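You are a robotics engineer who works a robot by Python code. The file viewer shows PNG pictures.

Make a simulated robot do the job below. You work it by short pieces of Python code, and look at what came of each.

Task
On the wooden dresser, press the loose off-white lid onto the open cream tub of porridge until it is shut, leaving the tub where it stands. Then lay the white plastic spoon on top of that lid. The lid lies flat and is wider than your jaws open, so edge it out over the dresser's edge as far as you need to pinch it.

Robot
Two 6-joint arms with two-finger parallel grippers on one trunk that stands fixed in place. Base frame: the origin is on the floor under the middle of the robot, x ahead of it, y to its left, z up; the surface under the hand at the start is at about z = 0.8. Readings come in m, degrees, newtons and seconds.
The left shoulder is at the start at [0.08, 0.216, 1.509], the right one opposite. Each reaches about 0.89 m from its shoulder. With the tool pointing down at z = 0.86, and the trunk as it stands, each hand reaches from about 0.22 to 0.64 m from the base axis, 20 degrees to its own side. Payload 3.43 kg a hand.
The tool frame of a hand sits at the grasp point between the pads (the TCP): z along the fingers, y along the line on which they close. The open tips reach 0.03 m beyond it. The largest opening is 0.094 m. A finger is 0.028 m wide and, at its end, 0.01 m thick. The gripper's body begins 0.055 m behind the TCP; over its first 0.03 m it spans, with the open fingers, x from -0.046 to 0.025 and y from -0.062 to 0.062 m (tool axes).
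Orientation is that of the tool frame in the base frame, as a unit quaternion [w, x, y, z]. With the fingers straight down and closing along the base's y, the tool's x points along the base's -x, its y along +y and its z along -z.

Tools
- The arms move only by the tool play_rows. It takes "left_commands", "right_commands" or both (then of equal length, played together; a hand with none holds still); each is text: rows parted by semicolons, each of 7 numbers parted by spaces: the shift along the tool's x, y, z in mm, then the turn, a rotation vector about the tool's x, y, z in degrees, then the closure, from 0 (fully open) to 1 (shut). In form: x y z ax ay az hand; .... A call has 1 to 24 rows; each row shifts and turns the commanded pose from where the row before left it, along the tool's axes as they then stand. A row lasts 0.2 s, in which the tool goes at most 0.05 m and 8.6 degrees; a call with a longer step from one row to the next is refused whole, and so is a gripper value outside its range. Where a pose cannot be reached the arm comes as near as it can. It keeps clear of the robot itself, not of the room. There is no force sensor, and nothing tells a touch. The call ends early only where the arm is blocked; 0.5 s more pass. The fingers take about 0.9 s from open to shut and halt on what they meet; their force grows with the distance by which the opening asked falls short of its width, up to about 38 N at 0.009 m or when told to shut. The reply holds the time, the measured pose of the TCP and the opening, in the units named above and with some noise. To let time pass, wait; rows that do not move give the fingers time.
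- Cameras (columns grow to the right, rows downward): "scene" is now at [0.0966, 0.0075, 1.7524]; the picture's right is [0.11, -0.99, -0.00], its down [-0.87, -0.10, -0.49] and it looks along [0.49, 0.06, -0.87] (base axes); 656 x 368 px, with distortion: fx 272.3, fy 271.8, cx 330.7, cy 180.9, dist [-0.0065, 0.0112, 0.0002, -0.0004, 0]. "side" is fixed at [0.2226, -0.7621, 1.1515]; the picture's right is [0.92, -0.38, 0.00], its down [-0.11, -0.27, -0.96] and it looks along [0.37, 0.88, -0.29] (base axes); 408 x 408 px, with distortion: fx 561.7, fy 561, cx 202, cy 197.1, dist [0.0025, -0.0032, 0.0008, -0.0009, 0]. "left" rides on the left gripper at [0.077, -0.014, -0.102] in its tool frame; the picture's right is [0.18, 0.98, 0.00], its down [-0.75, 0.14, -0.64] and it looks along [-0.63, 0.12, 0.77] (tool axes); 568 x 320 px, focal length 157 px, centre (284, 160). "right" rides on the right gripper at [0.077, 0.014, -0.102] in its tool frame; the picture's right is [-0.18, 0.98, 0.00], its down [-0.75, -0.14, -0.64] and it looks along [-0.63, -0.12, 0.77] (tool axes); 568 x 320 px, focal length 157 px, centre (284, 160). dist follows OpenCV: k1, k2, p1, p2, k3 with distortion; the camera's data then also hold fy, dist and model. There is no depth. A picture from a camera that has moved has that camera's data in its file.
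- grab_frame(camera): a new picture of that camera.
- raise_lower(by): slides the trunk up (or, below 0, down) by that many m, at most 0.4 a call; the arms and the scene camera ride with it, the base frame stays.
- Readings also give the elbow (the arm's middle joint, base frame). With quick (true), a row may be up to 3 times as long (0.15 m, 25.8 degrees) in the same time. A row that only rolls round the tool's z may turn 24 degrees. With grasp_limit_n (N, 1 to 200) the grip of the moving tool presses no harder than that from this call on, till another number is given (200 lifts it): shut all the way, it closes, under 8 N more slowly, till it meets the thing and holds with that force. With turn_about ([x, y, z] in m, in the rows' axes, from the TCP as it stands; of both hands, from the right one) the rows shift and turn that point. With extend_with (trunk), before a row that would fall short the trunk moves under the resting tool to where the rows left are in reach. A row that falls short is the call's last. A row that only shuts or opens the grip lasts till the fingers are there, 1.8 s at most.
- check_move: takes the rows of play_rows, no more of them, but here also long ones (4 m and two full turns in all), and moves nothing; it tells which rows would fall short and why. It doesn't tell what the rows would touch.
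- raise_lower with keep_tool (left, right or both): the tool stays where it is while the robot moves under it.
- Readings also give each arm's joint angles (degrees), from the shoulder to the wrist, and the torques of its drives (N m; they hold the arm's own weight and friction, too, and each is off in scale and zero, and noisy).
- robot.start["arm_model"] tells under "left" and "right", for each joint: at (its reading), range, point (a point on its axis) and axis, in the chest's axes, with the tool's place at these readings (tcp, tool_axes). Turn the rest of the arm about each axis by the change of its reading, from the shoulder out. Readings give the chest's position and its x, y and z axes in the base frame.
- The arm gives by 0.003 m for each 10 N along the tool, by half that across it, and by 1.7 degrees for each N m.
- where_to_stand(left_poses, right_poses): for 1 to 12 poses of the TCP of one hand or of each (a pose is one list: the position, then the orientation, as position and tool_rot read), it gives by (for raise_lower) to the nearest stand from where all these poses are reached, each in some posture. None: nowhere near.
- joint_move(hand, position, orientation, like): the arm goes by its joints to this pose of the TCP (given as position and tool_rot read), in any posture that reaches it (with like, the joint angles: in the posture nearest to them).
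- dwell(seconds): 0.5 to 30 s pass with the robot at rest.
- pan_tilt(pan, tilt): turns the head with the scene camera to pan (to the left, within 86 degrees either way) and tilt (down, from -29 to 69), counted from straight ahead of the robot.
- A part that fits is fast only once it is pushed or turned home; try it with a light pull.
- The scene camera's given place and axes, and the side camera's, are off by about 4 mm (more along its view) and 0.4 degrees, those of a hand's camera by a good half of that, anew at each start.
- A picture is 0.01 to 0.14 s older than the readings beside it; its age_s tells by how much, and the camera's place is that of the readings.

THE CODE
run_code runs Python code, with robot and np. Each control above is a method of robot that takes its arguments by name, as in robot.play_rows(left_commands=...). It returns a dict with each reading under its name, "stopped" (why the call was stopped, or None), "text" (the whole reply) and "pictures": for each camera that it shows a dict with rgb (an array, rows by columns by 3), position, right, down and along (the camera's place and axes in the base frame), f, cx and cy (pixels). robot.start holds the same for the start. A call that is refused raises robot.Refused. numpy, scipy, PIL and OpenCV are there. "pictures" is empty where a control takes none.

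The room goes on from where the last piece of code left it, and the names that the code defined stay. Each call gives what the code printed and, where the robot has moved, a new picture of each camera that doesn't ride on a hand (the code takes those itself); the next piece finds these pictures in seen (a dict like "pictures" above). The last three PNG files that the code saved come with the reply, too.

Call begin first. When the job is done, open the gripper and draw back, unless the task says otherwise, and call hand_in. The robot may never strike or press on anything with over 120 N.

Request:
begin()

```text
The code runs in /workdir/runs/start0.
time_s: 0.0
left_position: [0.5571, 0.1735, 1.0297]
left_tool_rot: [0.0, 0.0, 1.0, 0.0]
left_gripper_width: 0.0938
left_joint angles: [-5.0, 20.9, 0.0, 85.3, 0.0, -106.2, 5.0]
left_joint torques: [0.64, 15.83, -0.24, 7.24, -0.27, -0.29, 0.18]
left_elbow: [0.2424, 0.202, 1.1837]
right_position: [0.4979, -0.3265, 1.0646]
right_tool_rot: [0.0, 0.001, 1.0, 0.0]
right_gripper_width: 0.0937
right_joint angles: [14.9, 15.1, 0.0, 100.1, 0.0, -115.2, -14.9]
right_joint torques: [-0.17, 13.09, -0.43, 6.52, -0.01, -0.02, -0.01]
right_elbow: [0.2105, -0.2502, 1.1676]
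trunk travel left (down, up): [-0.84, 0.0]
chest position: [0.0009, -0.0005, 1.5086]
chest axes: [[1.0, 0.0, -0.0003], [0.0, 1.0, 0.0], [0.0003, 0.0, 1.0]]
head pan, tilt: [6.6, 60.6]
at 0 s; pictures: scene, side
```

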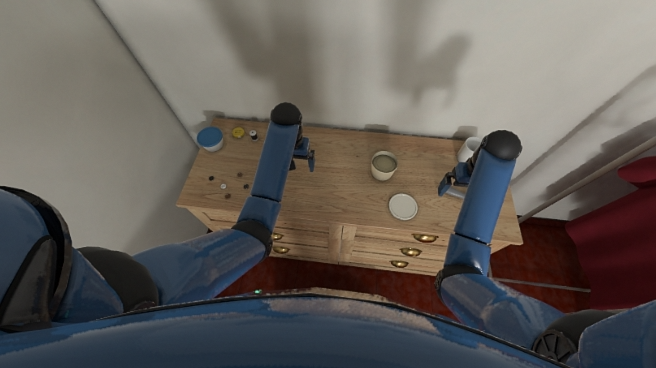

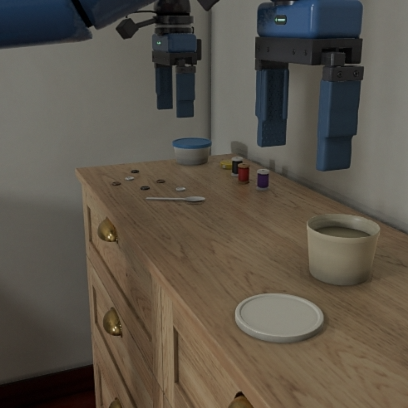

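```python
import numpy as np, cv2, json
from PIL import Image
print(robot.start.keys())
print(robot.start['text'])
print(json.dumps(robot.start['arm_model'],default=lambda o:o.tolist()))
def save(p,name,s=2,crop=None):
    im=Image.fromarray(np.asarray(p['rgb']).astype(np.uint8))
    if crop: im=im.crop(crop)
    im=im.resize((int(im.width*s),int(im.height*s)),Image.BICUBIC); im.save(name)
P={}
for c in ['scene','side','left','right']:
    r=robot.grab_frame(camera=c); P[c]=r['pictures'][c]
    print(c,{k:v for k,v in P[c].items() if k!='rgb'})
save(P['scene'],'a.png',4,(160,90,540,290))
save(P['left'],'b.png',2);save(P['right'],'c.png',2)
```

```text
dict_keys(['stopped', 'text', 'time_s', 'left_position', 'left_tool_rot', 'left_gripper_width', 'left_joint angles', 'left_joint torques', 'left_elbow', 'right_position', 'right_tool_rot', 'right_gripper_width', 'right_joint angles', 'right_joint torques', 'right_elbow', 'trunk travel left (down, up)', 'chest position', 'chest axes', 'head pan, tilt', 'pictures', 'arm_model'])
time_s: 0.0
left_position: [0.5571, 0.1735, 1.0297]
left_tool_rot: [0.0, 0.0, 1.0, 0.0]
left_gripper_width: 0.0938
left_joint angles: [-5.0, 20.9, 0.0, 85.3, 0.0, -106.2, 5.0]
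left_joint torques: [0.64, 15.83, -0.24, 7.24, -0.27, -0.29, 0.18]
left_elbow: [0.2424, 0.202, 1.1837]
right_position: [0.4979, -0.3265, 1.0646]
right_tool_rot: [0.0, 0.001, 1.0, 0.0]
right_gripper_width: 0.0937
right_joint angles: [14.9, 15.1, 0.0, 100.1, 0.0, -115.2, -14.9]
right_joint torques: [-0.17, 13.09, -0.43, 6.52, -0.01, -0.02, -0.01]
right_elbow: [0.2105, -0.2502, 1.1676]
trunk travel left (down, up): [-0.84, 0.0]
chest position: [0.0009, -0.0005, 1.5086]
chest axes: [[1.0, 0.0, -0.0003], [0.0, 1.0, 0.0], [0.0003, 0.0, 1.0]]
head pan, tilt: [6.6, 60.6]
{"left": {"at": [-5.01, 20.9, 0.0, 85.3, 0.0, -106.21, 5.01], "range": [[-107.0, 107.0], [-66.0, 124.0], [0.0, 0.0], [2.0, 147.0], [-164.0, 164.0], [-115.0, 115.0], [-172.0, 172.0]], "point": [[0.0796, 0.2157, 0.1021], [0.0796, 0.2157, 0.0002], [0.1183, 0.2123, -0.1013], [0.2429, 0.2014, -0.3251], [0.3504, 0.1919, -0.3323], [0.557, 0.1738, -0.272], [0.557, 0.1738, -0.342]], "axis": [[-0.0003, 0.0, 1.0], [-0.0873, -0.9962, 0.0], [0.0, 0.0, 0.0], [-0.0873, -0.9962, 0.0], [-0.9566, 0.0838, -0.2793], [-0.0873, -0.9962, 0.0], [-0.0001, 0.0, 1.0]], "slides": [false, false, false, false, false, false, false], "tcp": [0.557, 0.1738, -0.477], "tool_axes": [[-1.0, 0.0, -0.0001], [0.0, 1.0, 0.0], [0.0001, 0.0, -1.0]]}, "right": {"at": [14.91, 15.1, 0.0, 100.11, -0.01, -115.17, -14.91], "range": [[-107.0, 107.0], [-66.0, 124.0], [0.0, 0.0], [2.0, 147.0], [-164.0, 164.0], [-115.0, 115.0], [-172.0, 172.0]], "point": [[0.0796, -0.2156, 0.1021], [0.0796, -0.2156, 0.0002], [0.107, -0.2229, -0.1047], [0.2055, -0.2491, -0.34], [0.3095, -0.2768, -0.3302], [0.4983, -0.3271, -0.2382], [0.4984, -0.3271, -0.3082]], "axis": [[0.0003, 0.0, -1.0], [-0.2573, -0.9663, 0.0], [0.0, 0.0, 0.0], [-0.2573, -0.9663, 0.0], [0.8742, -0.2328, 0.4261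], [-0.2574, -0.9663, 0.0001], [0.0009, -0.0003, -1.0]], "slides": [false, false, false, false, false, false, false], "tcp": [0.4985, -0.3271, -0.4432], "tool_axes": [[-1.0, 0.0, -0.0009], [0.0, 1.0, -0.0003], [0.0009, -0.0003, -1.0]]}}
scene {'position': array([0.0966, 0.0075, 1.7524]), 'right': array([ 1.147e-01, -9.934e-01, -1.000e-04]), 'down': array([-0.8652, -0.0999, -0.4914]), 'along': array([ 0.4882,  0.0564, -0.8709]), 'f': 272.3, 'cx': 330.7, 'cy': 180.9, 'fy': 271.8, 'dist': array([-0.0065,  0.0112,  0.0002, -0.0004,  0.    ]), 'model': 'radial', 'age_s': 0.092}
side {'position': array([ 0.2226, -0.7621,  1.1515]), 'right': array([ 0.9239, -0.3826,  0.    ]), 'down': array([-0.1126, -0.2719, -0.9557]), 'along': array([ 0.3657,  0.883 , -0.2943]), 'f': 561.7, 'cx': 202.0, 'cy': 197.1, 'fy': 561.0, 'dist': array([ 0.0025, -0.0032,  0.0008, -0.0009,  0.    ]), 'model': 'radial', 'age_s': 0.101}
left {'position': array([0.4811, 0.1608, 1.1355]), 'right': array([-1.848e-01,  9.828e-01, -7.000e-04]), 'down': array([0.7531, 0.142 , 0.6423]), 'along': array([ 0.6314,  0.1181, -0.7664]), 'f': 156.6, 'cx': 284.0, 'cy': 160.0, 'age_s': 0.1}
right {'position': array([ 0.4227, -0.312 ,  1.1664]), 'right': array([1.861e-01, 9.825e-01, 4.000e-04]), 'down': array([ 0.7538, -0.143 ,  0.6413]), 'along': array([ 0.6302, -0.1191, -0.7673]), 'f': 156.6, 'cx': 284.0, 'cy': 160.0, 'age_s': 0.091}
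at 0 s; pictures: a.png, b.png, c.png
```

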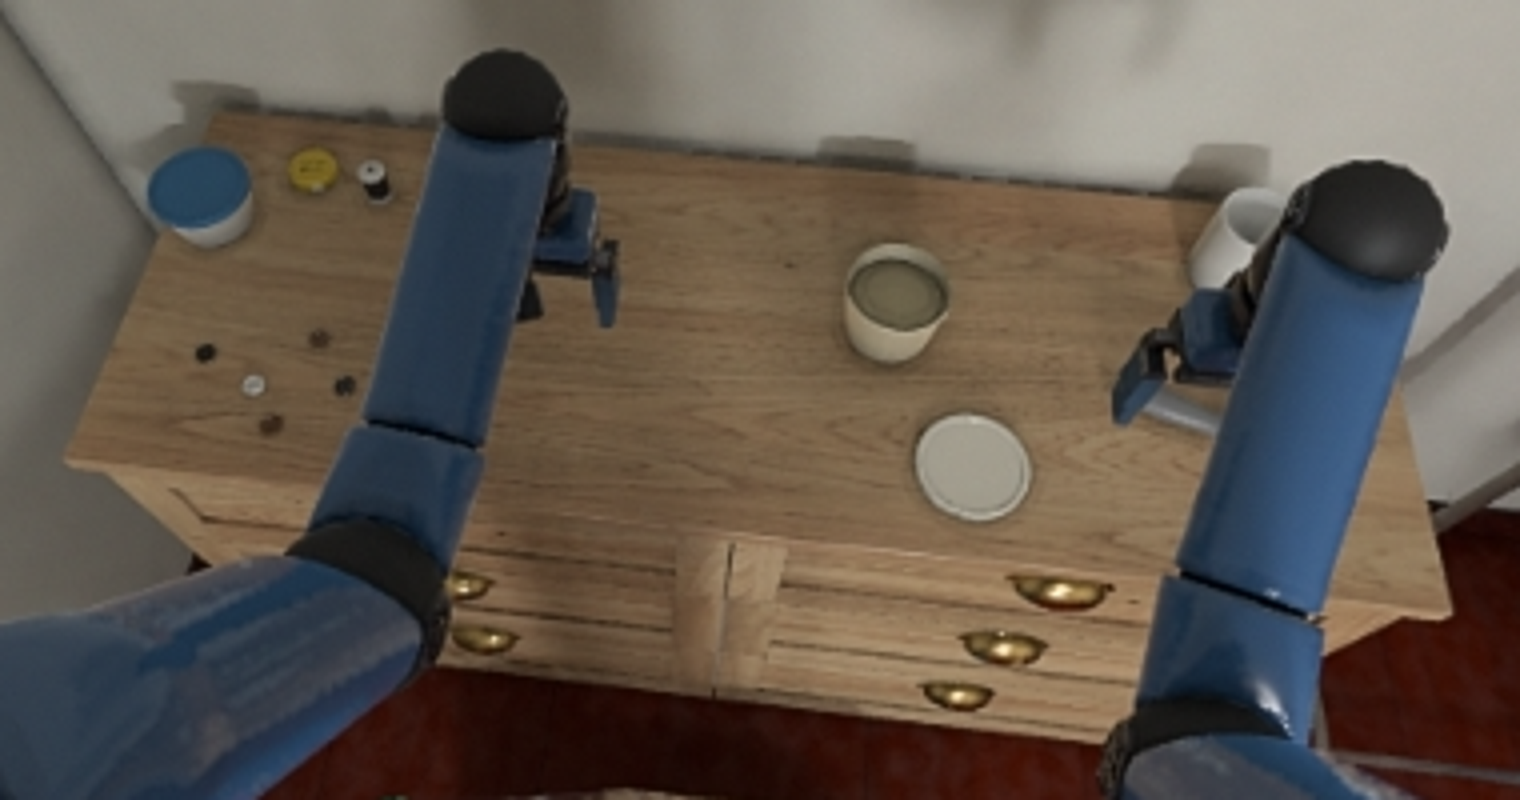

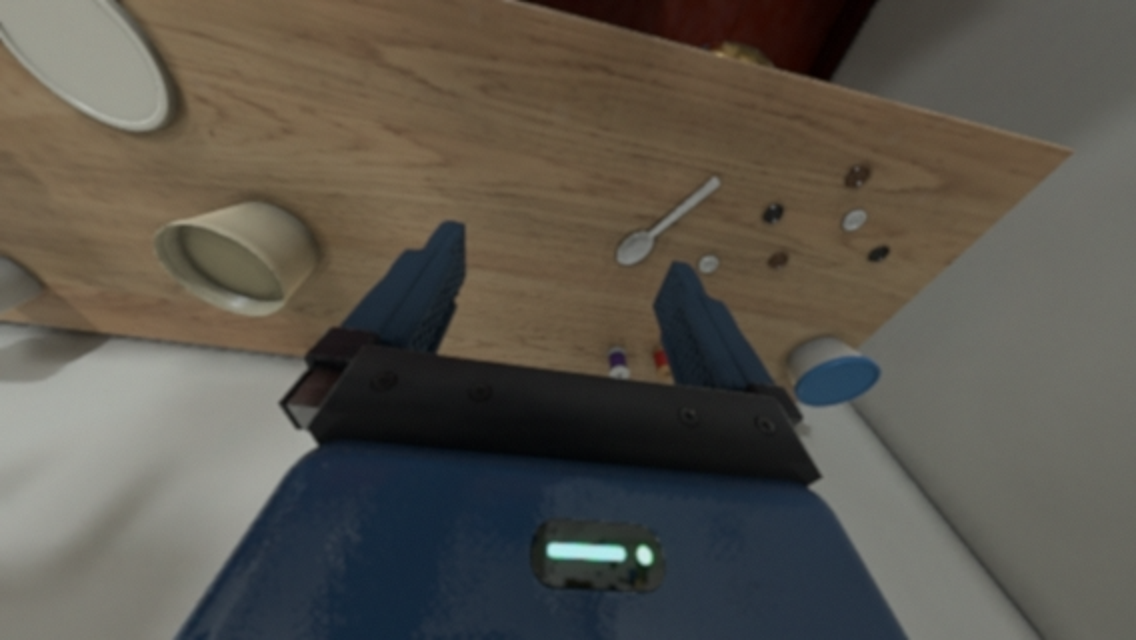

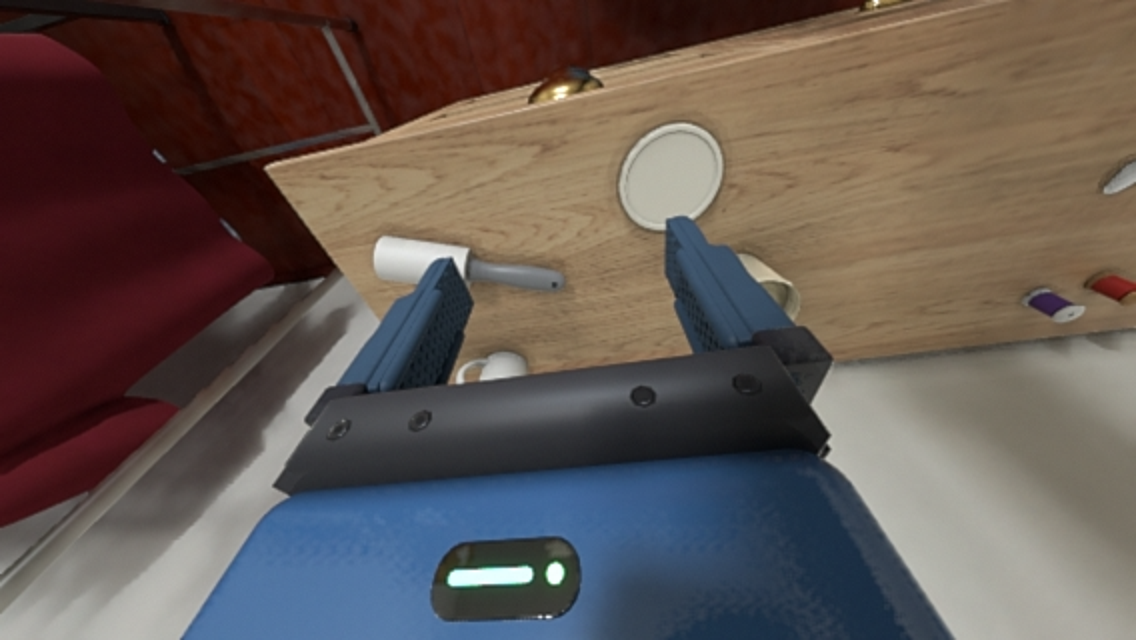

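```python
from scipy.spatial.transform import Rotation as Rot
from scipy.optimize import least_squares
def KD(p):
    K=np.array([[p['f'],0,p['cx']],[0,p.get('fy',p['f']),p['cy']],[0,0,1.]]); D=np.array(p.get('dist',np.zeros(5)),float); return K,D
def Rc(p): return np.array([p['right'],p['down'],p['along']],float)
def proj(p,X):
    X=np.atleast_2d(np.array(X,float)); c=(X-p['position'])@Rc(p).T
    K,D=KD(p); uv,_=cv2.projectPoints(c.reshape(-1,1,3),np.zeros(3),np.zeros(3),K,D); return uv.reshape(-1,2)
def ray(p,uv):
    K,D=KD(p); n=cv2.undistortPoints(np.array(uv,float).reshape(-1,1,2),K,D).reshape(-1,2)
    d=np.c_[n,np.ones(len(n))]@Rc(p); return d/np.linalg.norm(d,axis=1)[:,None]
def onz(p,uv,z):
    d=ray(p,uv); return p['position']+d*((z-p['position'][2])/d[:,2])[:,None]
def tri(obs):
    A=np.zeros((3,3));b=np.zeros(3)
    for p,uv in obs:
        d=ray(p,uv)[0]; M=np.eye(3)-np.outer(d,d); A+=M;b+=M@p['position']
    X=np.linalg.solve(A,b); return X,[np.round(proj(p,X)[0]-uv,1) for p,uv in obs]
np.set_printoptions(precision=4,suppress=True,linewidth=160)
def sc(u,v): return (160+(u+.5)/4-.5,90+(v+.5)/4-.5)
print('lid',tri([(P['scene'],sc(973,466)),(P['side'],(279.5,314)),(P['right'],(335.5,88))]))
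print('tub top',tri([(P['scene'],sc(897,287)),(P['side'],(343.5,226))]))
print('bowl',tri([(P['left'],(317.5,124)),(P['side'],(196,199))]))
print('handle',tri([(P['left'],(358,90.5)),(P['side'],(146,199))]))
print('button',tri([(P['left'],(427,110)),(P['side'],(129.5,178.5)),(P['scene'],sc(253,384))]))
print('corner',tri([(P['left'],(536,76)),(P['side'],(75,168)),(P['scene'],sc(67,459))]))
save(P['side'],'a.png',5,(200,190,408,370))
save(P['side'],'b.png',5,(60,120,290,230))
```

```text
lid (array([ 0.5476, -0.2185,  0.804 ]), [array([0.6, 0.7]), array([-3.6,  1.4]), array([0.6, 3.3])])
tub top (array([ 0.7042, -0.1313,  0.87  ]), [array([ 0.3, -0.6]), array([-1.4,  0.9])])
bowl (array([0.6339, 0.2673, 0.8055]), [array([-0.3,  0.6]), array([-0.7,  0.3])])
handle (array([0.5471, 0.3271, 0.7993]), [array([ 0.4, -0.5]), array([ 0.5, -0. ])])
button (array([0.5572, 0.4921, 0.8025]), [array([-0.4, -0.1]), array([ 0.5, -0.4]), array([-0.2,  0.3])])
corner (array([0.4583, 0.6445, 0.8023]), [array([ 0. , -1.3]), array([ 1.2, -0.4]), array([-0.5,  0.1])])
at 0 s; pictures: a.png, b.png
```

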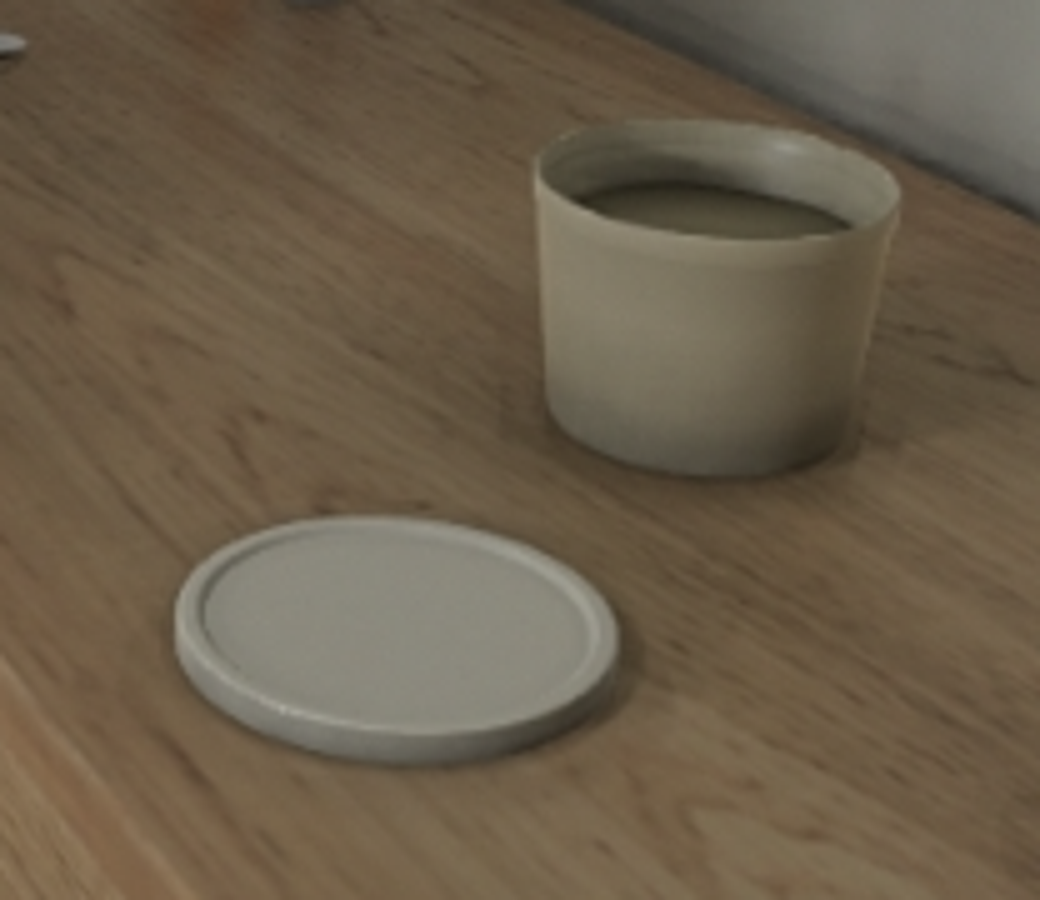

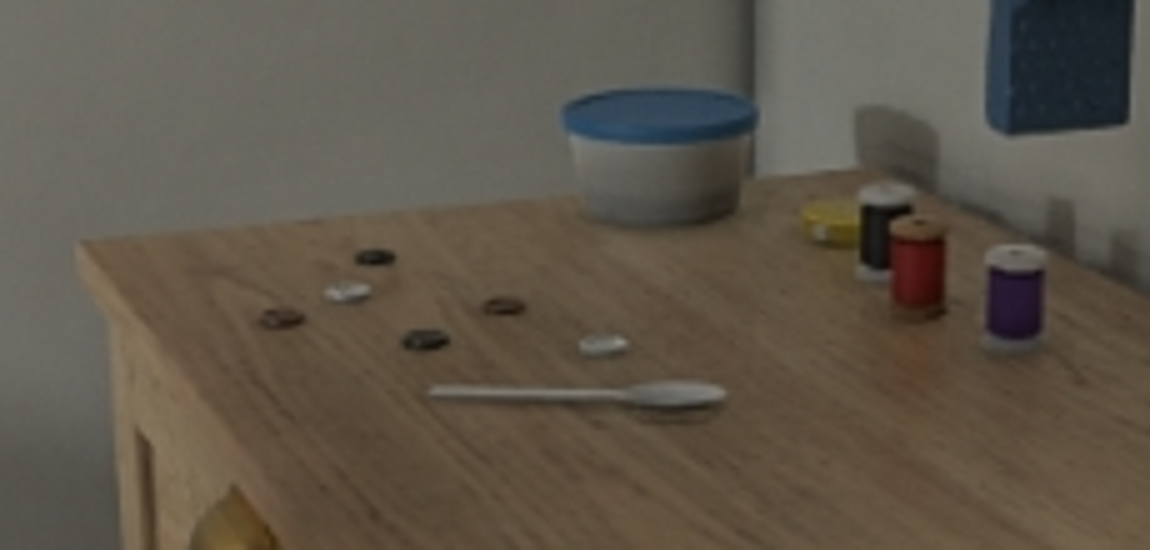

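```python
def s5(u,v): return (200+(u+.5)/5-.5,190+(v+.5)/5-.5)
def h2(u,v): return ((u+.5)/2-.5,(v+.5)/2-.5)
print('edge L',onz(P['left'],[h2(520,1),h2(700,47),h2(900,103),h2(1072,152)],0.8))
print('edge R',onz(P['right'],[h2(266,167),h2(600,93),h2(800,47),h2(1000,2)],0.8))
print('edge S',onz(P['scene'],[sc(67,459),sc(600,523),sc(1000,568),sc(1450,614)],0.8))
def fitc(pts):
    A=np.c_[2*pts[:,:2],np.ones(len(pts))]; s=np.linalg.lstsq(A,(pts[:,:2]**2).sum(1),rcond=None)[0]; r=np.sqrt(s[2]+s[0]**2+s[1]**2); return s[:2],r,np.std(np.linalg.norm(pts[:,:2]-s[:2],axis=1))
for z in (0.805,0.81):
    print(z,fitc(onz(P['side'],[s5(*q) for q in [(176,612),(230,548),(370,516),(500,540),(590,588),(618,635),(570,700),(430,733),(285,712),(205,665)]],z)))
    print(z,fitc(onz(P['scene'],[sc(*q) for q in [(916,462),(968,414),(1030,470),(978,520),(932,500),(1012,430)]],z)))
for z in (0.865,0.87,0.875):
    print(z,fitc(onz(P['side'],[s5(*q) for q in [(534,165),(570,133),(680,119),(800,132),(875,163),(901,195),(860,231),(750,243),(630,227),(560,196)]],z)))
def quat(R):
    q=Rot.from_matrix(R).as_quat(); return [float(q[3]),float(q[0]),float(q[1]),float(q[2])]
def mat(q): return Rot.from_quat([q[1],q[2],q[3],q[0]]).as_matrix()
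RD=mat([0,0,1,0])
RH=np.array([[0,1,0],[0,0,1],[1,0,0]],float).T
def pose(p,R): return [float(x) for x in p]+quat(R)
for ps in ([pose([.42,-.22,.805],RH),pose([.36,-.22,.805],RH),pose([.42,-.22,.92],RH),pose([.62,-.13,.88],RH)],[pose([.63,-.22,.832],RD),pose([.5,-.22,.832],RD),pose([.70,-.13,.9],RD),pose([.70,-.13,.96],RD)]):
    print(robot.where_to_stand(right_poses=ps)['text'])
print(robot.where_to_stand(left_poses=[pose([.59,.3,.83],RD),pose([.70,-.13,.91],RD),pose([.70,-.13,.96],RD)])['text'])
```

```text
edge L [[0.4556 0.1186 0.8   ]
 [0.4549 0.2636 0.8   ]
 [0.457  0.4539 0.8   ]
 [0.4597 0.6496 0.8   ]]
edge R [[ 0.4501 -0.6499  0.8   ]
 [ 0.4528 -0.2872  0.8   ]
 [ 0.4529 -0.1099  0.8   ]
 [ 0.4537  0.0443  0.8   ]]
edge S [[ 0.46    0.6446  0.8   ]
 [ 0.4541  0.1275  0.8   ]
 [ 0.4527 -0.2403  0.8   ]
 [ 0.4557 -0.637   0.8   ]]
0.805 (array([ 0.5524, -0.2164]), np.float64(0.05449739490156626), np.float64(0.0006548731596439581))
0.805 (array([ 0.5504, -0.2163]), np.float64(0.055012820658230106), np.float64(0.0010127537174803394))
0.81 (array([ 0.5476, -0.2242]), np.float64(0.05371099670673747), np.float64(0.0006454233305004446))
0.81 (array([ 0.548 , -0.2152]), np.float64(0.05472248489372269), np.float64(0.0010074088065795484))
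0.865 (array([ 0.7187, -0.1136]), np.float64(0.053630898211199145), np.float64(0.0007433105845133218))
0.87 (array([ 0.7101, -0.1249]), np.float64(0.05269493140122288), np.float64(0.0007303383230034878))
0.875 (array([ 0.7014, -0.1362]), np.float64(0.051758964591261725), np.float64(0.0007173660614936496))
by: -0.2
by: None
by: None
at 0 s; pictures: scene, side
```

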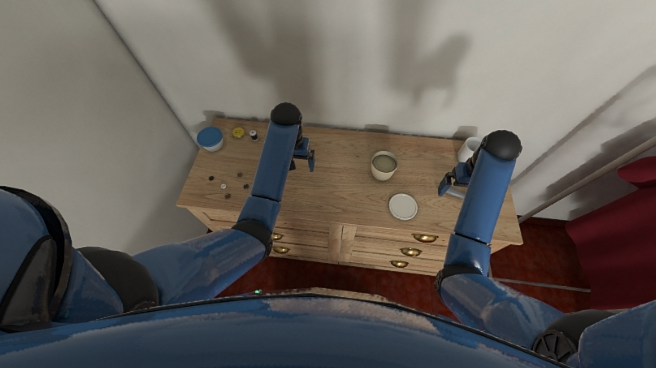

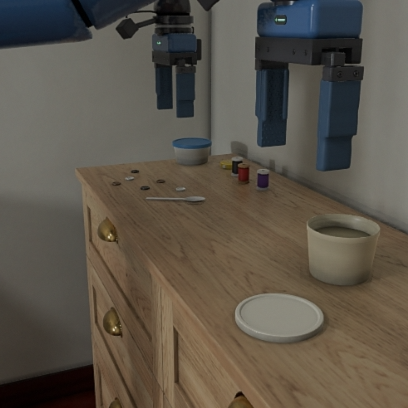

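```python
AM=robot.start['arm_model']
def fk(h,q,dz=0):
    m=AM[h]; T=np.eye(4); pts=[]
    for i in range(7):
        a=np.array(m['axis'][i],float); p=np.array(m['point'][i],float)
        pts.append(T[:3,:3]@p+T[:3,3])
        if np.linalg.norm(a)<.5: continue
        R=Rot.from_rotvec(a/np.linalg.norm(a)*np.radians(q[i]-m['at'][i])).as_matrix()
        M=np.eye(4);M[:3,:3]=R;M[:3,3]=p-R@p; T=T@M
    o=np.array([0.0009,-0.0005,1.5086+dz])
    return T[:3,:3]@np.array(m['tcp'])+T[:3,3]+o, T[:3,:3]@np.array(m['tool_axes']).T, np.array(pts)+o
idx=[0,1,3,4,5,6]
def ik(h,p,R,dz=0,q0=None):
    m=AM[h]; q0=np.array(m['at'] if q0 is None else q0,float); lo=np.array(m['range'])[idx,0];hi=np.array(m['range'])[idx,1]
    def f(x):
        q=np.zeros(7);q[idx]=x; pp,RR,_=fk(h,q,dz); return np.r_[(pp-p)*1000,Rot.from_matrix(RR@R.T).as_rotvec()*200]
    s=least_squares(f,np.clip(q0[idx],lo+.01,hi-.01),bounds=(lo,hi)); q=np.zeros(7);q[idx]=s.x; return np.round(q,1),round(float(np.linalg.norm(s.fun)),1)
for dz in (0,-.1,-.15,-.2,-.25,-.3):
    print('dz',dz)
    for h,p,R,q0 in [('right',[.63,-.22,.832],RD,None),('right',[.52,-.22,.832],RD,None),('right',[.52,-.22,.9],RD,None),('right',[.705,-.13,.9],RD,None),('left',[.705,-.13,.9],RD,None),('left',[.59,.3,.83],RD,None),('right',[.42,-.22,.805],RH,[0,0,0,60,0,30,90]),('right',[.36,-.22,.805],RH,[0,0,0,60,0,30,90]),('right',[.63,-.13,.88],RH,[0,0,0,60,0,30,90])]:
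        q,e=ik(h,np.array(p),R,dz,q0); print('  ',h,p,q,e,'elbow',fk(h,q,dz)[2][3])
```

```text
dz 0
   right [0.63, -0.22, 0.832] [  0.4  42.4   0.   12.5   0.  -49.6  -0.4] 32.4 elbow [ 0.3523 -0.218   1.2662]
   right [0.52, -0.22, 0.832] [  0.5  18.9   0.   51.5   0.  -70.5  -0.5] 0.0 elbow [ 0.233  -0.2174  1.178 ]
   right [0.52, -0.22, 0.9] [  0.5  14.4   0.   71.1  -0.  -85.5  -0.5] 0.0 elbow [ 0.2066 -0.2172  1.167 ]
   right [0.705, -0.13, 0.9] [ -7.9  50.    0.   12.5   0.  -53.9   7.9] 50.3 elbow [ 0.3791 -0.1747  1.3043]
   left [0.705, -0.13, 0.9] [-28.9  51.9   0.   12.5   0.  -47.3  28.9] 107.0 elbow [0.3502 0.0664 1.3144]
   left [0.59, 0.3, 0.83] [  9.5  41.2   0.   12.5  -0.  -51.4  -9.5] 13.6 elbow [0.3434 0.2592 1.2606]
   right [0.42, -0.22, 0.805] [ 1.6  5.3  0.  12.5 -1.7 67.6 90.5] 23.1 elbow [ 0.151  -0.2181  1.1514]
   right [0.36, -0.22, 0.805] [ 2.9  0.3  0.  12.5 -3.  73.8 90.7] 16.7 elbow [ 0.1195 -0.2181  1.1466]
   right [0.63, -0.13, 0.88] [-13.6  24.4   0.   12.5  17.1  49.   79.8] 28.8 elbow [ 0.2589 -0.173   1.1941]
dz -0.1
   right [0.63, -0.22, 0.832] [  0.4  36.9   0.   40.7   0.  -77.6  -0.4] 0.0 elbow [ 0.3278 -0.2178  1.1413]
   right [0.52, -0.22, 0.832] [  0.5  13.6   0.   78.   -0.  -91.6  -0.5] 0.0 elbow [ 0.2018 -0.2172  1.0653]
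   right [0.52, -0.22, 0.9] [   0.5   13.8    0.    90.    -0.  -103.7   -0.5] 0.0 elbow [ 0.203  -0.2172  1.0657]
   right [0.705, -0.13, 0.9] [ -7.8  58.1   0.   12.5   0.  -68.4   7.9] 11.7 elbow [ 0.4048 -0.1717  1.2488]
   left [0.705, -0.13, 0.9] [-28.9  59.4   0.   12.5   0.  -59.5  28.9] 68.6 elbow [0.3701 0.0554 1.2563]
   left [0.59, 0.3, 0.83] [  9.5  28.4   0.   55.   -0.  -83.5  -9.5] 0.0 elbow [0.2827 0.249  1.1077]
   right [0.42, -0.22, 0.805] [  1.7 -16.8   0.   63.1  -2.4  43.8  91.7] 0.0 elbow [ 0.0114 -0.2141  1.0511]
   right [0.36, -0.22, 0.805] [  3.  -24.1   0.   67.   -4.1  47.2  92.8] 0.0 elbow [-0.0334 -0.2101  1.0628]
   right [0.63, -0.13, 0.88] [-14.    8.1   0.   55.3  29.2  29.8  64.2] 0.0 elbow [ 0.1658 -0.1949  1.0553]
dz -0.15
   right [0.63, -0.22, 0.832] [  0.4  33.8   0.   55.4  -0.  -89.2  -0.4] 0.0 elbow [ 0.313  -0.2177  1.0783]
   right [0.52, -0.22, 0.832] [   0.5   13.5    0.    87.1   -0.  -100.6   -0.5] 0.0 elbow [ 0.2012 -0.2172  1.0151]
   right [0.52, -0.22, 0.9] [   0.5   15.3    0.    96.9   -0.  -112.2   -0.5] 0.0 elbow [ 0.212  -0.2173  1.0191]
   right [0.705, -0.13, 0.9] [ -7.8  56.1   0.   25.5   0.  -81.7   7.9] 0.0 elbow [ 0.399  -0.1725  1.1875]
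   left [0.705, -0.13, 0.9] [-28.9  63.4   0.   12.5   0.  -65.7  28.9] 53.8 elbow [0.3787 0.0506 1.2297]
   left [0.59, 0.3, 0.83] [  9.5  26.9   0.   66.5  -0.  -93.5  -9.5] 0.0 elbow [0.2748 0.2477 1.0524]
   right [0.42, -0.22, 0.805] [  1.7 -23.3   0.   79.8  -3.   33.6  92.5] 0.0 elbow [-0.0287 -0.2129  1.0113]
   right [0.36, -0.22, 0.805] [  3.  -30.8   0.   83.1  -4.9  37.8  93.9] 0.0 elbow [-0.0729 -0.2081  1.0285]
   right [0.63, -0.13, 0.88] [-14.    3.4   0.   71.3  43.5  20.6  48.4] 0.0 elbow [ 0.1374 -0.202   0.9992]
dz -0.2
   right [0.63, -0.22, 0.832] [  0.4  33.3   0.   65.3  -0.  -98.6  -0.4] 0.0 elbow [ 0.3105 -0.2177  1.0263]
   right [0.52, -0.22, 0.832] [   0.5   14.6    0.    94.6   -0.  -109.2   -0.5] 0.0 elbow [ 0.2078 -0.2172  0.9675]
   right [0.52, -0.22, 0.9] [   0.5   15.6    0.   103.8   -0.  -115.    -0.5] 19.4 elbow [ 0.2137 -0.2173  0.9698]
   right [0.705, -0.13, 0.9] [ -7.8  52.8   0.   41.3   0.  -94.1   7.9] 0.0 elbow [ 0.3887 -0.1739  1.1193]
   left [0.705, -0.13, 0.9] [-28.9  67.4   0.   12.5   0.  -71.7  28.9] 41.9 elbow [0.3859 0.0467 1.2038]
   left [0.59, 0.3, 0.83] [   9.5   27.1    0.    75.2   -0.  -102.4   -9.5] 0.0 elbow [0.2759 0.2479 1.0031]
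   right [0.42, -0.22, 0.805] [  1.7 -28.1   0.   93.3  -4.   24.8  93.6] 0.0 elbow [-0.0573 -0.212   0.9716]
   right [0.36, -0.22, 0.805] [  3.  -36.    0.   96.4  -6.1  29.7  95.3] 0.0 elbow [-0.1022 -0.2065  0.9938]
   right [0.63, -0.13, 0.88] [-14.    0.9   0.   83.7  69.2  15.   21.5] 0.0 elbow [ 0.1221 -0.2058  0.947 ]
dz -0.25
   right [0.63, -0.22, 0.832] [   0.4   34.3    0.    72.5   -0.  -106.9   -0.4] 0.0 elbow [ 0.3154 -0.2177  0.9804]
   right [0.52, -0.22, 0.832] [   0.5   15.8    0.   101.2   -0.  -115.    -0.5] 9.1 elbow [ 0.2149 -0.2173  0.9202]
   right [0.52, -0.22, 0.9] [   0.5   15.3    0.   110.6    0.  -115.    -0.5] 47.1 elbow [ 0.212  -0.2173  0.9191]
   right [0.705, -0.13, 0.9] [  -7.8   53.2    0.    49.4    0.  -102.7    7.9] 0.0 elbow [ 0.3901 -0.1737  1.0715]
   left [0.705, -0.13, 0.9] [-28.9  71.5   0.   12.5   0.  -77.5  28.9] 32.7 elbow [0.3917 0.0435 1.179 ]
   left [0.59, 0.3, 0.83] [   9.5   28.6    0.    81.9   -0.  -110.5   -9.5] 0.0 elbow [0.2837 0.2492 0.9584]
   right [0.42, -0.22, 0.805] [  1.7 -31.8   0.  105.1  -5.8  16.7  95.6] 0.0 elbow [-0.0788 -0.2114  0.9312]
   right [0.36, -0.22, 0.805] [  3.  -40.3   0.  108.2  -8.   22.2  97.4] 0.0 elbow [-0.1253 -0.2053  0.9584]
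   right [0.63, -0.13, 0.88] [-14.   -0.2   0.   93.9 104.6  14.5 -15. ] 0.0 elbow [ 0.1153 -0.2075  0.8963]
dz -0.3
   right [0.63, -0.22, 0.832] [   0.4   36.4    0.    78.    -0.  -114.4   -0.4] 0.0 elbow [ 0.3255 -0.2178  0.9392]
   right [0.52, -0.22, 0.832] [   0.5   15.4    0.   108.2    0.  -115.    -0.5] 37.3 elbow [ 0.2126 -0.2173  0.8693]
   right [0.52, -0.22, 0.9] [   0.5   15.7    0.   116.7    0.  -115.    -0.5] 73.7 elbow [ 0.2143 -0.2173  0.87  ]
   right [0.705, -0.13, 0.9] [  -7.8   55.3    0.    54.4    0.  -109.7    7.9] 0.0 elbow [ 0.3966 -0.1728  1.033 ]
   left [0.705, -0.13, 0.9] [-28.9  75.6   0.   12.5   0.  -82.8  28.9] 26.1 elbow [0.3959 0.0412 1.1546]
   left [0.59, 0.3, 0.83] [   9.5   30.1    0.    87.3   -0.  -115.    -9.5] 12.4 elbow [0.2914 0.2505 0.9139]
   right [0.42, -0.22, 0.805] [  1.7 -34.4   0.  115.8 -11.1   8.7 100.9] 0.0 elbow [-0.0935 -0.2109  0.8888]
   right [0.36, -0.22, 0.805] [  3.  -43.7   0.  119.  -11.7  14.9 101.4] 0.0 elbow [-0.1427 -0.2044  0.9211]
   right [0.63, -0.13, 0.88] [-14.    0.    0.  102.7 131.3  18.8 -42.8] 0.0 elbow [ 0.1166 -0.2072  0.8464]
at 0 s; pictures: none, as the robot has not moved
```

```python
from scipy.spatial.transform import Slerp
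S=dict(robot.start)
CMD={h:[np.array(S[h+'_position'],float),mat(S[h+'_tool_rot']),0.0] for h in('left','right')}
def upd(r):
    for k,v in r.items():
        if k!='pictures': S[k]=v
def meas(h): return np.array(S[h+'_position'],float),mat(S[h+'_tool_rot'])
def sync(h):
    p,R=meas(h); CMD[h][0]=p;CMD[h][1]=R
def rep(h):
    p,R=meas(h); print(h,'pos',p,'err mm',np.round((p-CMD[h][0])*1000,1),'rot err',np.round(np.degrees(Rot.from_matrix(R@CMD[h][1].T).as_rotvec()),2),'w',S[h+'_gripper_width'],'q',S[h+'_joint angles'],'tau',S[h+'_joint torques'],'stopped',S.get('stopped'))
def mkrows(h,p1,R1,g,v,w):
    p0,R0,g0=CMD[h]; ang=np.degrees(np.linalg.norm(Rot.from_matrix(R0.T@R1).as_rotvec()))
    n=max(1,int(np.ceil(max(np.linalg.norm(p1-p0)*1000/v,ang/w)-1e-6)))
    sl=Slerp([0,1],Rot.from_matrix([R0,R1])); out=[];pp,RR=p0,R0
    for i in range(1,n+1):
        t=i/n; p=p0+(p1-p0)*t; R=sl(t).as_matrix()
        out.append((np.r_[RR.T@(p-pp)*1000,np.degrees(Rot.from_matrix(RR.T@R).as_rotvec()),g],p,R)); pp,RR=p,R
    return out
def txt(rs): return '; '.join(' '.join('%.4f'%x for x in r[0]) for r in rs)
def go(h,p=None,R=None,g=None,v=25,w=6,d=None,quiet=False,**kw):
    p1=CMD[h][0].copy() if p is None else np.array(p,float)
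    if d is not None: p1=p1+np.array(d,float)
    R1=CMD[h][1] if R is None else R; g=CMD[h][2] if g is None else g
    rs=mkrows(h,p1,R1,g,v,w)
    for i in range(0,len(rs),24):
        ch=rs[i:i+24]; r=robot.play_rows(**{h+'_commands':txt(ch)},**kw); upd(r)
        CMD[h]=[ch[-1][1],ch[-1][2],g]
        if r['stopped']:
            print('STOPPED',r['text']); rep(h); sync(h); return False
    if not quiet: rep(h)
    return True
def chk(h,p,R=None):
    R=CMD[h][1] if R is None else R
    rs=mkrows(h,np.array(p,float),R,CMD[h][2],45,8)
    print(robot.check_move(**{h+'_commands':txt(rs[:24])})['text'])
def grab(c):
    r=robot.grab_frame(camera=c); upd(r); return r['pictures'][c]
def Ry(a): return Rot.from_euler('y',a,degrees=True).as_matrix()
def Rz(a): return Rot.from_euler('z',a,degrees=True).as_matrix()
def Rx(a): return Rot.from_euler('x',a,degrees=True).as_matrix()
go('right',[.53,-.26,1.04],RD)
r=robot.raise_lower(by=-0.1); upd(r); print(r['text'])
for h in CMD: CMD[h][0][2]-=0.1
rep('left');rep('right')
V=[grab('right')]; save(V[-1],'a.png',2)
```

```text
right pos [ 0.5315 -0.2602  1.0408] err mm [ 1.5 -0.2  0.8] rot err [-0.11  0.   -0.11] w 0.0937 q [5.5, 17.1, 0.0, 92.7, -0.1, -109.8, -5.5] tau [0.26, 13.38, -0.45, 6.81, 0.06, 0.01, -0.06] stopped None
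time_s: 3.1
left_position: [0.5569, 0.1744, 0.9321]
left_tool_rot: [0.0, 0.0, 1.0, 0.0]
left_gripper_width: 0.0938
left_joint angles: [-5.0, 21.0, 0.0, 85.2, 0.0, -106.2, 5.0]
left_joint torques: [0.58, 15.56, -0.13, 6.99, -0.21, -0.15, 0.16]
left_elbow: [0.2435, 0.2, 1.0833]
right_position: [0.5311, -0.2601, 0.9427]
right_tool_rot: [0.0, 0.001, 1.0, 0.0]
right_gripper_width: 0.0937
right_joint angles: [5.6, 17.1, 0.0, 92.6, 0.0, -109.7, -5.6]
right_joint torques: [0.08, 13.58, -0.46, 6.43, 0.0, 0.08, -0.04]
right_elbow: [0.2232, -0.2308, 1.0717]
trunk travel left (down, up): [-0.74, 0.1]
chest position: [-0.0008, -0.0005, 1.4096]
chest axes: [[1.0, 0.0, 0.0], [0.0, 1.0, 0.0], [0.0, 0.0, 1.0]]
head pan, tilt: [6.6, 60.6]
left pos [0.5569 0.1744 0.9321] err mm [-0.2  0.9  2.4] rot err [0. 0. 0.] w 0.0938 q [-5.0, 21.0, 0.0, 85.2, 0.0, -106.2, 5.0] tau [0.58, 15.56, -0.13, 6.99, -0.21, -0.15, 0.16] stopped None
right pos [ 0.5311 -0.2601  0.9427] err mm [ 1.1 -0.1  2.7] rot err [ 0.    0.   -0.11] w 0.0937 q [5.6, 17.1, 0.0, 92.6, 0.0, -109.7, -5.6] tau [0.08, 13.58, -0.46, 6.43, 0.0, 0.08, -0.04] stopped None
at 3 s; pictures: scene, side, a.png
```

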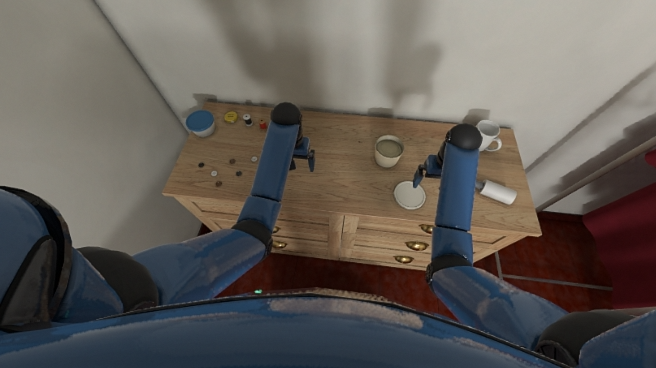

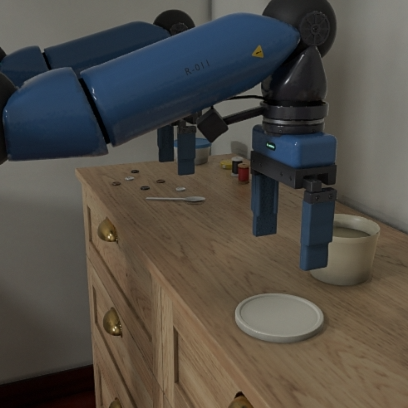

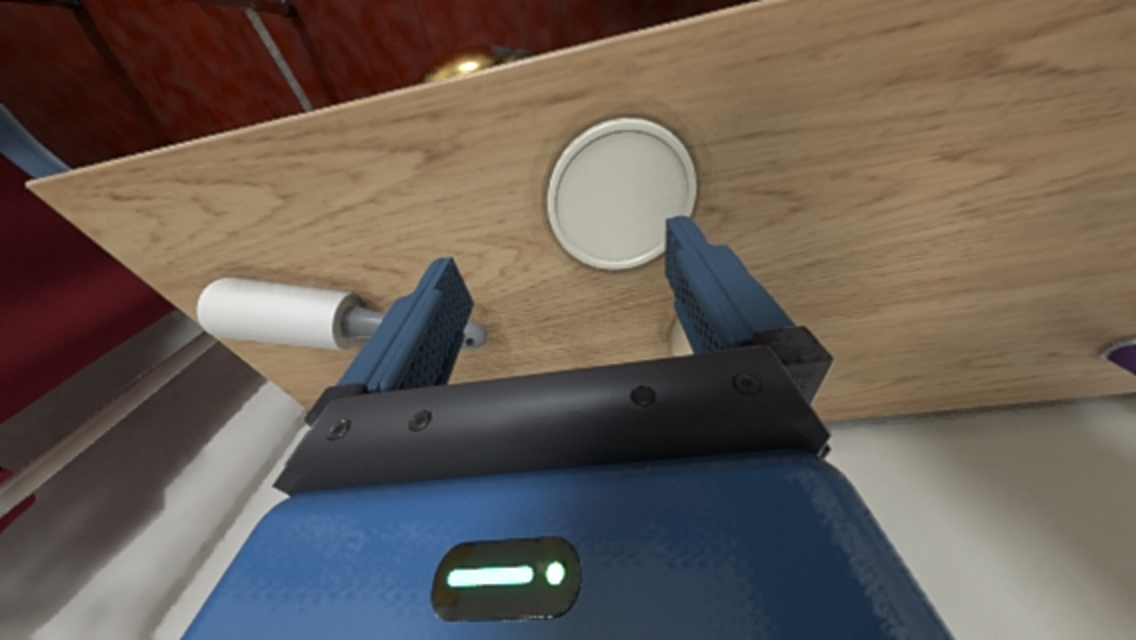

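```python
def grabavg(c,n=4):
    ps=[];ms={'left':[],'right':[]}
    for i in range(n):
        ps.append(grab(c))
        for h in ms: ms[h].append(meas(h))
    p=dict(ps[-1]); p['rgb']=np.mean([q['rgb'] for q in ps],0)
    p['position']=np.mean([q['position'] for q in ps],0)
    U,_,Vt=np.linalg.svd(np.mean([Rc(q) for q in ps],0)); M=U@Vt; p['right'],p['down'],p['along']=M
    p['cam']=c
    for h in ms:
        p[h+'_p']=np.mean([m[0] for m in ms[h]],0); p[h+'_R']=Rot.from_matrix([m[1] for m in ms[h]]).mean().as_matrix()
    p['sd']=np.std([m[0] for m in ms['right']],0)
    return p
V=[]
go('right',[.57,-.217,.88],RD); V.append(grabavg('right')); print(V[-1]['right_p'],V[-1]['sd'],V[-1]['position'])
go('right',[.60,-.2,.96],Ry(-15)@RD,quiet=True)
go('right',[.71,-.14,.935],Ry(-25)@RD); V.append(grabavg('right')); print(V[-1]['right_p'],V[-1]['sd'],V[-1]['position'])
save(V[0],'a.png',2);save(V[1],'b.png',2)
```

```text
right pos [ 0.5732 -0.219   0.8804] err mm [ 3.2 -2.   0.4] rot err [ 0.    0.   -0.11] w 0.0937 q [0.4, 22.4, 0.0, 73.8, 0.0, -96.2, -0.4] tau [0.21, 15.28, -0.49, 7.02, 0.06, 0.02, -0.08] stopped None
[ 0.5732 -0.219   0.8804] [0. 0. 0.] [ 0.4964 -0.2031  0.9817]
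right pos [ 0.7123 -0.1398  0.9386] err mm [2.3 0.2 3.6] rot err [-0.05  0.18  0.22] w 0.0937 q [-8.0, 33.6, 0.0, 62.3, -3.5, -71.3, 8.1] tau [0.09, 18.95, -0.5, 7.6, -0.02, 0.49, -0.07] stopped None
[ 0.7123 -0.1398  0.9386] [0. 0. 0.] [ 0.6005 -0.1242  0.997 ]
at 8 s; pictures: scene, side, a.png, b.png
```

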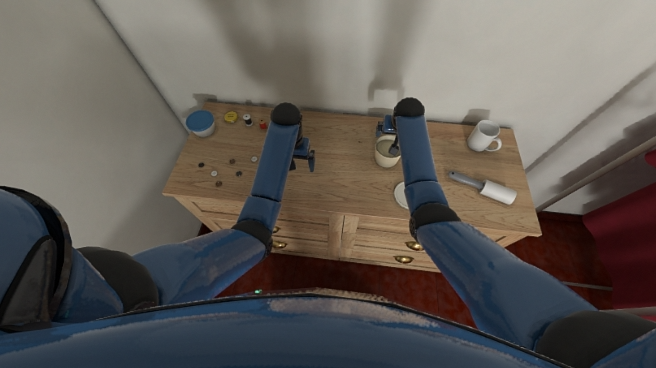

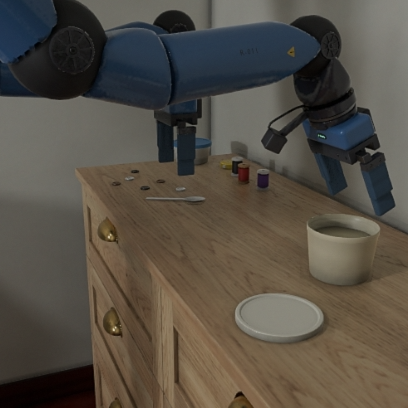

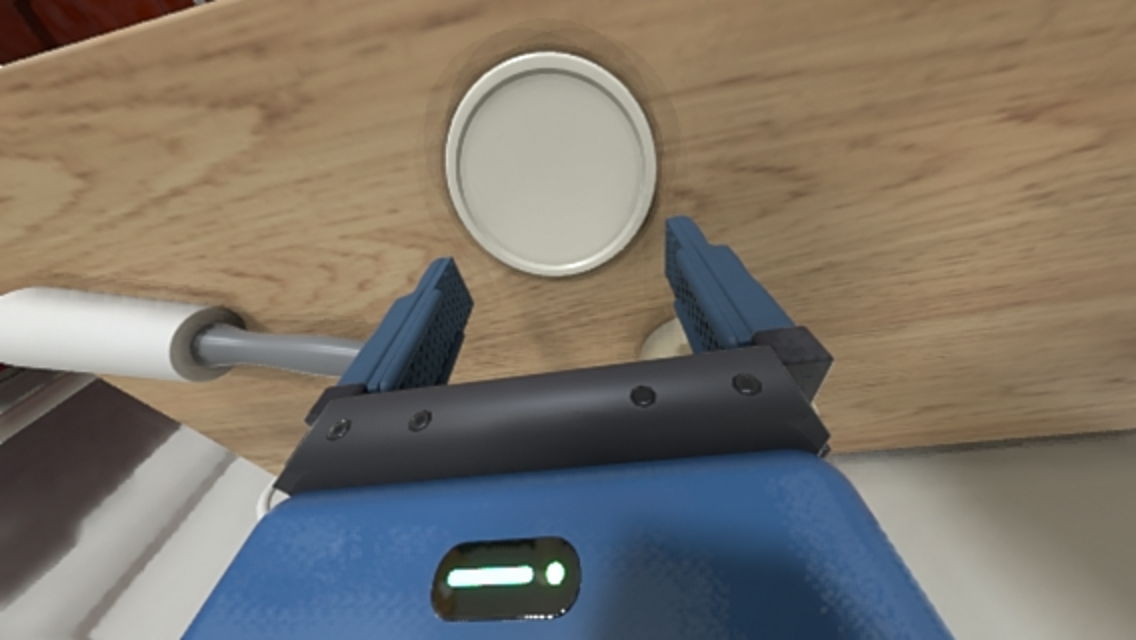

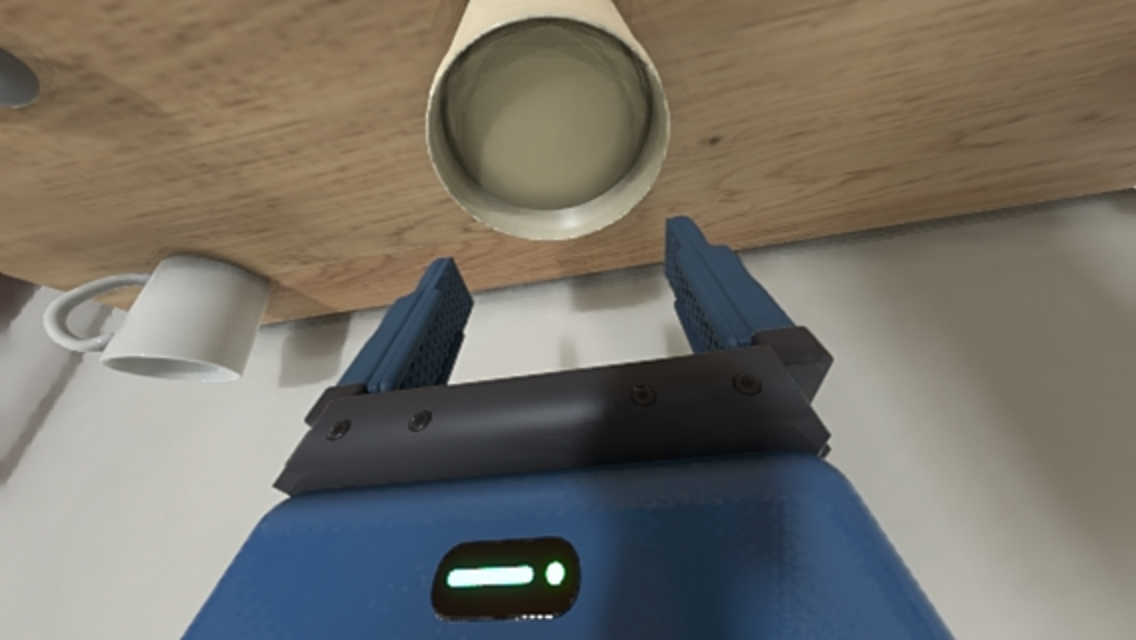

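```python
for i in range(5):
    r=robot.dwell(seconds=0.5); upd(r); print('dw',S['right_position'],S['right_tool_rot'],S['left_position'],S['chest position'])
for i in range(5):
    r=robot.play_rows(right_commands='0 0 0 0 0 0 0'); upd(r); print('z',S['right_position'],S['right_tool_rot'],S['left_position'],S['chest position'])
for i in range(3):
    go('right',d=[0,0,.01]);go('right',d=[0,0,-.01])
print(r['text'])
```

```text
dw [0.7124, -0.1398, 0.9383] [0.215, -0.002, 0.977, 0.001] [0.5576, 0.1744, 0.931] [-0.0003, -0.0005, 1.4095]
dw [0.7126, -0.1399, 0.9379] [0.215, -0.002, 0.977, 0.001] [0.5576, 0.1744, 0.931] [-0.0003, -0.0004, 1.4095]
dw [0.7126, -0.14, 0.9381] [0.215, -0.002, 0.977, 0.001] [0.5575, 0.1744, 0.931] [-0.0004, -0.0005, 1.4095]
dw [0.7126, -0.14, 0.9381] [0.215, -0.002, 0.977, 0.001] [0.5575, 0.1744, 0.931] [-0.0004, -0.0005, 1.4095]
dw [0.7126, -0.14, 0.9381] [0.215, -0.002, 0.977, 0.001] [0.5575, 0.1744, 0.931] [-0.0004, -0.0005, 1.4095]
z [0.7126, -0.14, 0.9381] [0.215, -0.002, 0.977, 0.001] [0.5575, 0.1744, 0.931] [-0.0004, -0.0005, 1.4095]
z [0.7126, -0.14, 0.938] [0.215, -0.002, 0.977, 0.001] [0.5575, 0.1744, 0.931] [-0.0004, -0.0005, 1.4095]
z [0.7126, -0.14, 0.9381] [0.215, -0.002, 0.977, 0.001] [0.5575, 0.1744, 0.931] [-0.0004, -0.0005, 1.4095]
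z [0.7126, -0.14, 0.938] [0.215, -0.002, 0.977, 0.001] [0.5575, 0.1744, 0.931] [-0.0004, -0.0005, 1.4095]
z [0.7126, -0.14, 0.9381] [0.215, -0.002, 0.977, 0.001] [0.5575, 0.1744, 0.931] [-0.0004, -0.0005, 1.4095]
right pos [ 0.7113 -0.1389  0.9476] err mm [1.3 1.1 2.6] rot err [0.06 0.18 0.25] w 0.0937 q [-7.9, 33.5, 0.0, 64.3, -3.4, -73.1, 8.0] tau [-0.18, 18.86, -0.46, 7.49, -0.08, 0.4, -0.02] stopped None
right pos [ 0.7131 -0.1411  0.9356] err mm [ 3.1 -1.1  0.6] rot err [0.06 0.18 0.25] w 0.0937 q [-7.8, 33.6, 0.0, 62.1, -3.4, -71.0, 7.9] tau [0.13, 18.74, -0.37, 7.6, -0.02, 0.41, -0.05] stopped None
right pos [ 0.7118 -0.1409  0.9458] err mm [ 1.8 -0.9  0.8] rot err [0.06 0.18 0.25] w 0.0937 q [-7.8, 33.5, 0.0, 64.0, -3.3, -72.9, 7.8] tau [0.0, 19.32, -0.44, 7.77, -0.1, 0.41, -0.03] stopped None
right pos [ 0.7127 -0.1396  0.9347] err mm [ 2.7  0.4 -0.3] rot err [-0.05  0.18  0.22] w 0.0937 q [-7.9, 33.6, 0.0, 61.9, -3.5, -70.9, 8.1] tau [0.21, 19.57, -0.38, 6.98, -0.06, 0.55, -0.05] stopped None
right pos [ 0.713  -0.1389  0.9467] err mm [3.  1.1 1.7] rot err [0.06 0.18 0.25] w 0.0937 q [-8.0, 33.6, 0.0, 64.0, -3.4, -72.9, 8.0] tau [0.25, 19.59, -0.53, 6.9, 0.01, 0.42, -0.07] stopped None
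right pos [ 0.7111 -0.1398  0.9344] err mm [ 1.1  0.2 -0.6] rot err [0.06 0.18 0.25] w 0.0937 q [-7.9, 33.4, 0.0, 62.2, -3.5, -70.9, 8.1] tau [-0.09, 18.92, -0.51, 7.69, -0.08, 0.46, -0.02] stopped None
time_s: 11.5
left_position: [0.5575, 0.1744, 0.931]
left_tool_rot: [0.0, 0.0, 1.0, 0.0]
left_gripper_width: 0.0938
left_joint angles: [-5.0, 20.9, 0.0, 85.1, 0.0, -106.1, 5.0]
left_joint torques: [1.0, 16.07, -0.27, 7.24, -0.17, -0.24, 0.18]
left_elbow: [0.2426, 0.2016, 1.0842]
right_position: [0.7126, -0.14, 0.9381]
right_tool_rot: [0.215, -0.002, 0.977, 0.001]
right_gripper_width: 0.0937
right_joint angles: [-7.9, 33.6, 0.0, 62.2, -3.5, -71.2, 8.1]
right_joint torques: [-0.06, 19.32, -0.47, 7.3, -0.08, 0.48, -0.03]
right_elbow: [0.3059, -0.1856, 1.1274]
right joints allow a turn about the tool's z of: [160.0, -180.0]
trunk travel left (down, up): [-0.74, 0.1]
chest position: [-0.0004, -0.0005, 1.4095]
chest axes: [[1.0, 0.0, -0.0003], [0.0, 1.0, 0.0], [0.0003, 0.0, 1.0]]
head pan, tilt: [6.6, 60.6]
at 15 s; pictures: scene, side
```

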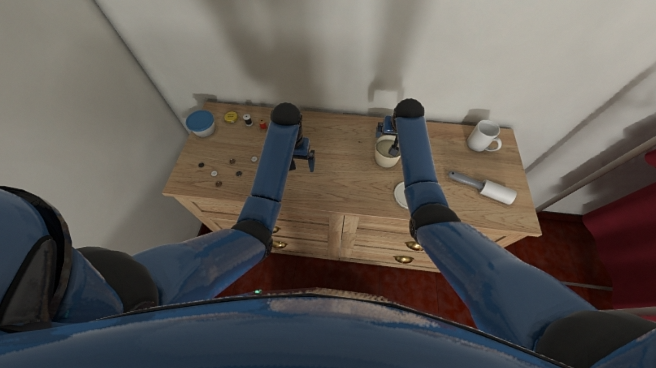

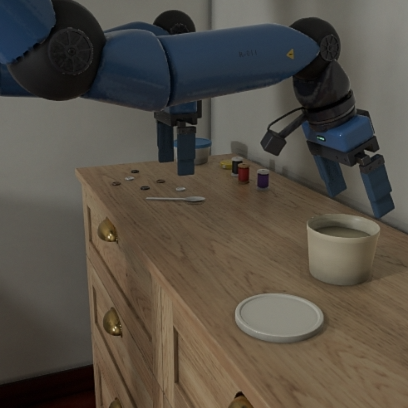

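```python
from scipy.ndimage import map_coordinates, gaussian_filter, gaussian_filter1d
def G(c):
    p=dict(grab(c)); p['cam']=c
    for h in ('left','right'): p[h+'_p'],p[h+'_R']=meas(h); p[h+'_c']=CMD[h][0].copy(); p[h+'_cR']=CMD[h][1].copy()
    p['rgb']=np.asarray(p['rgb'],float); return p
T=[]
for i in range(5):
    go('right',d=[0,0,.01],quiet=True);go('right',d=[0,0,-.01],quiet=True); upd(robot.dwell(seconds=.5)); T.append(G('right'))
g0=T[0]['rgb'].mean(2).astype(np.float32)
for t in T:
    g=t['rgb'].mean(2).astype(np.float32)
    Wm=np.eye(2,3,dtype=np.float32)
    _,Wm=cv2.findTransformECC(g0[:110,200:345],g[:110,200:345],Wm,cv2.MOTION_TRANSLATION)
    c=[.705,-.133,.872]
    print(t['right_p'],t['position'],'img shift',Wm[:,2],'pred',proj(t,c)[0]-proj(T[0],c)[0])
```

```text
[ 0.7112 -0.1395  0.9377] [ 0.5977 -0.1242  0.9971] img shift [-0.  0.] pred [0. 0.]
[ 0.7122 -0.1406  0.9331] [ 0.6002 -0.1247  0.9941] img shift [1.7042 0.4007] pred [ 0.149  -0.0047]
[ 0.7113 -0.1386  0.9349] [ 0.5994 -0.1242  0.9955] img shift [1.264  0.3078] pred [-0.3967 -0.0387]
[ 0.7116 -0.137   0.9386] [ 0.6006 -0.1227  0.9968] img shift [-0.4348 -1.3656] pred [-2.0902 -2.1511]
[ 0.7123 -0.1406  0.936 ] [ 0.6012 -0.1249  0.9964] img shift [ 0.5237 -2.9983] pred [-0.2915 -2.5039]
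at 24 s; pictures: scene, side
```

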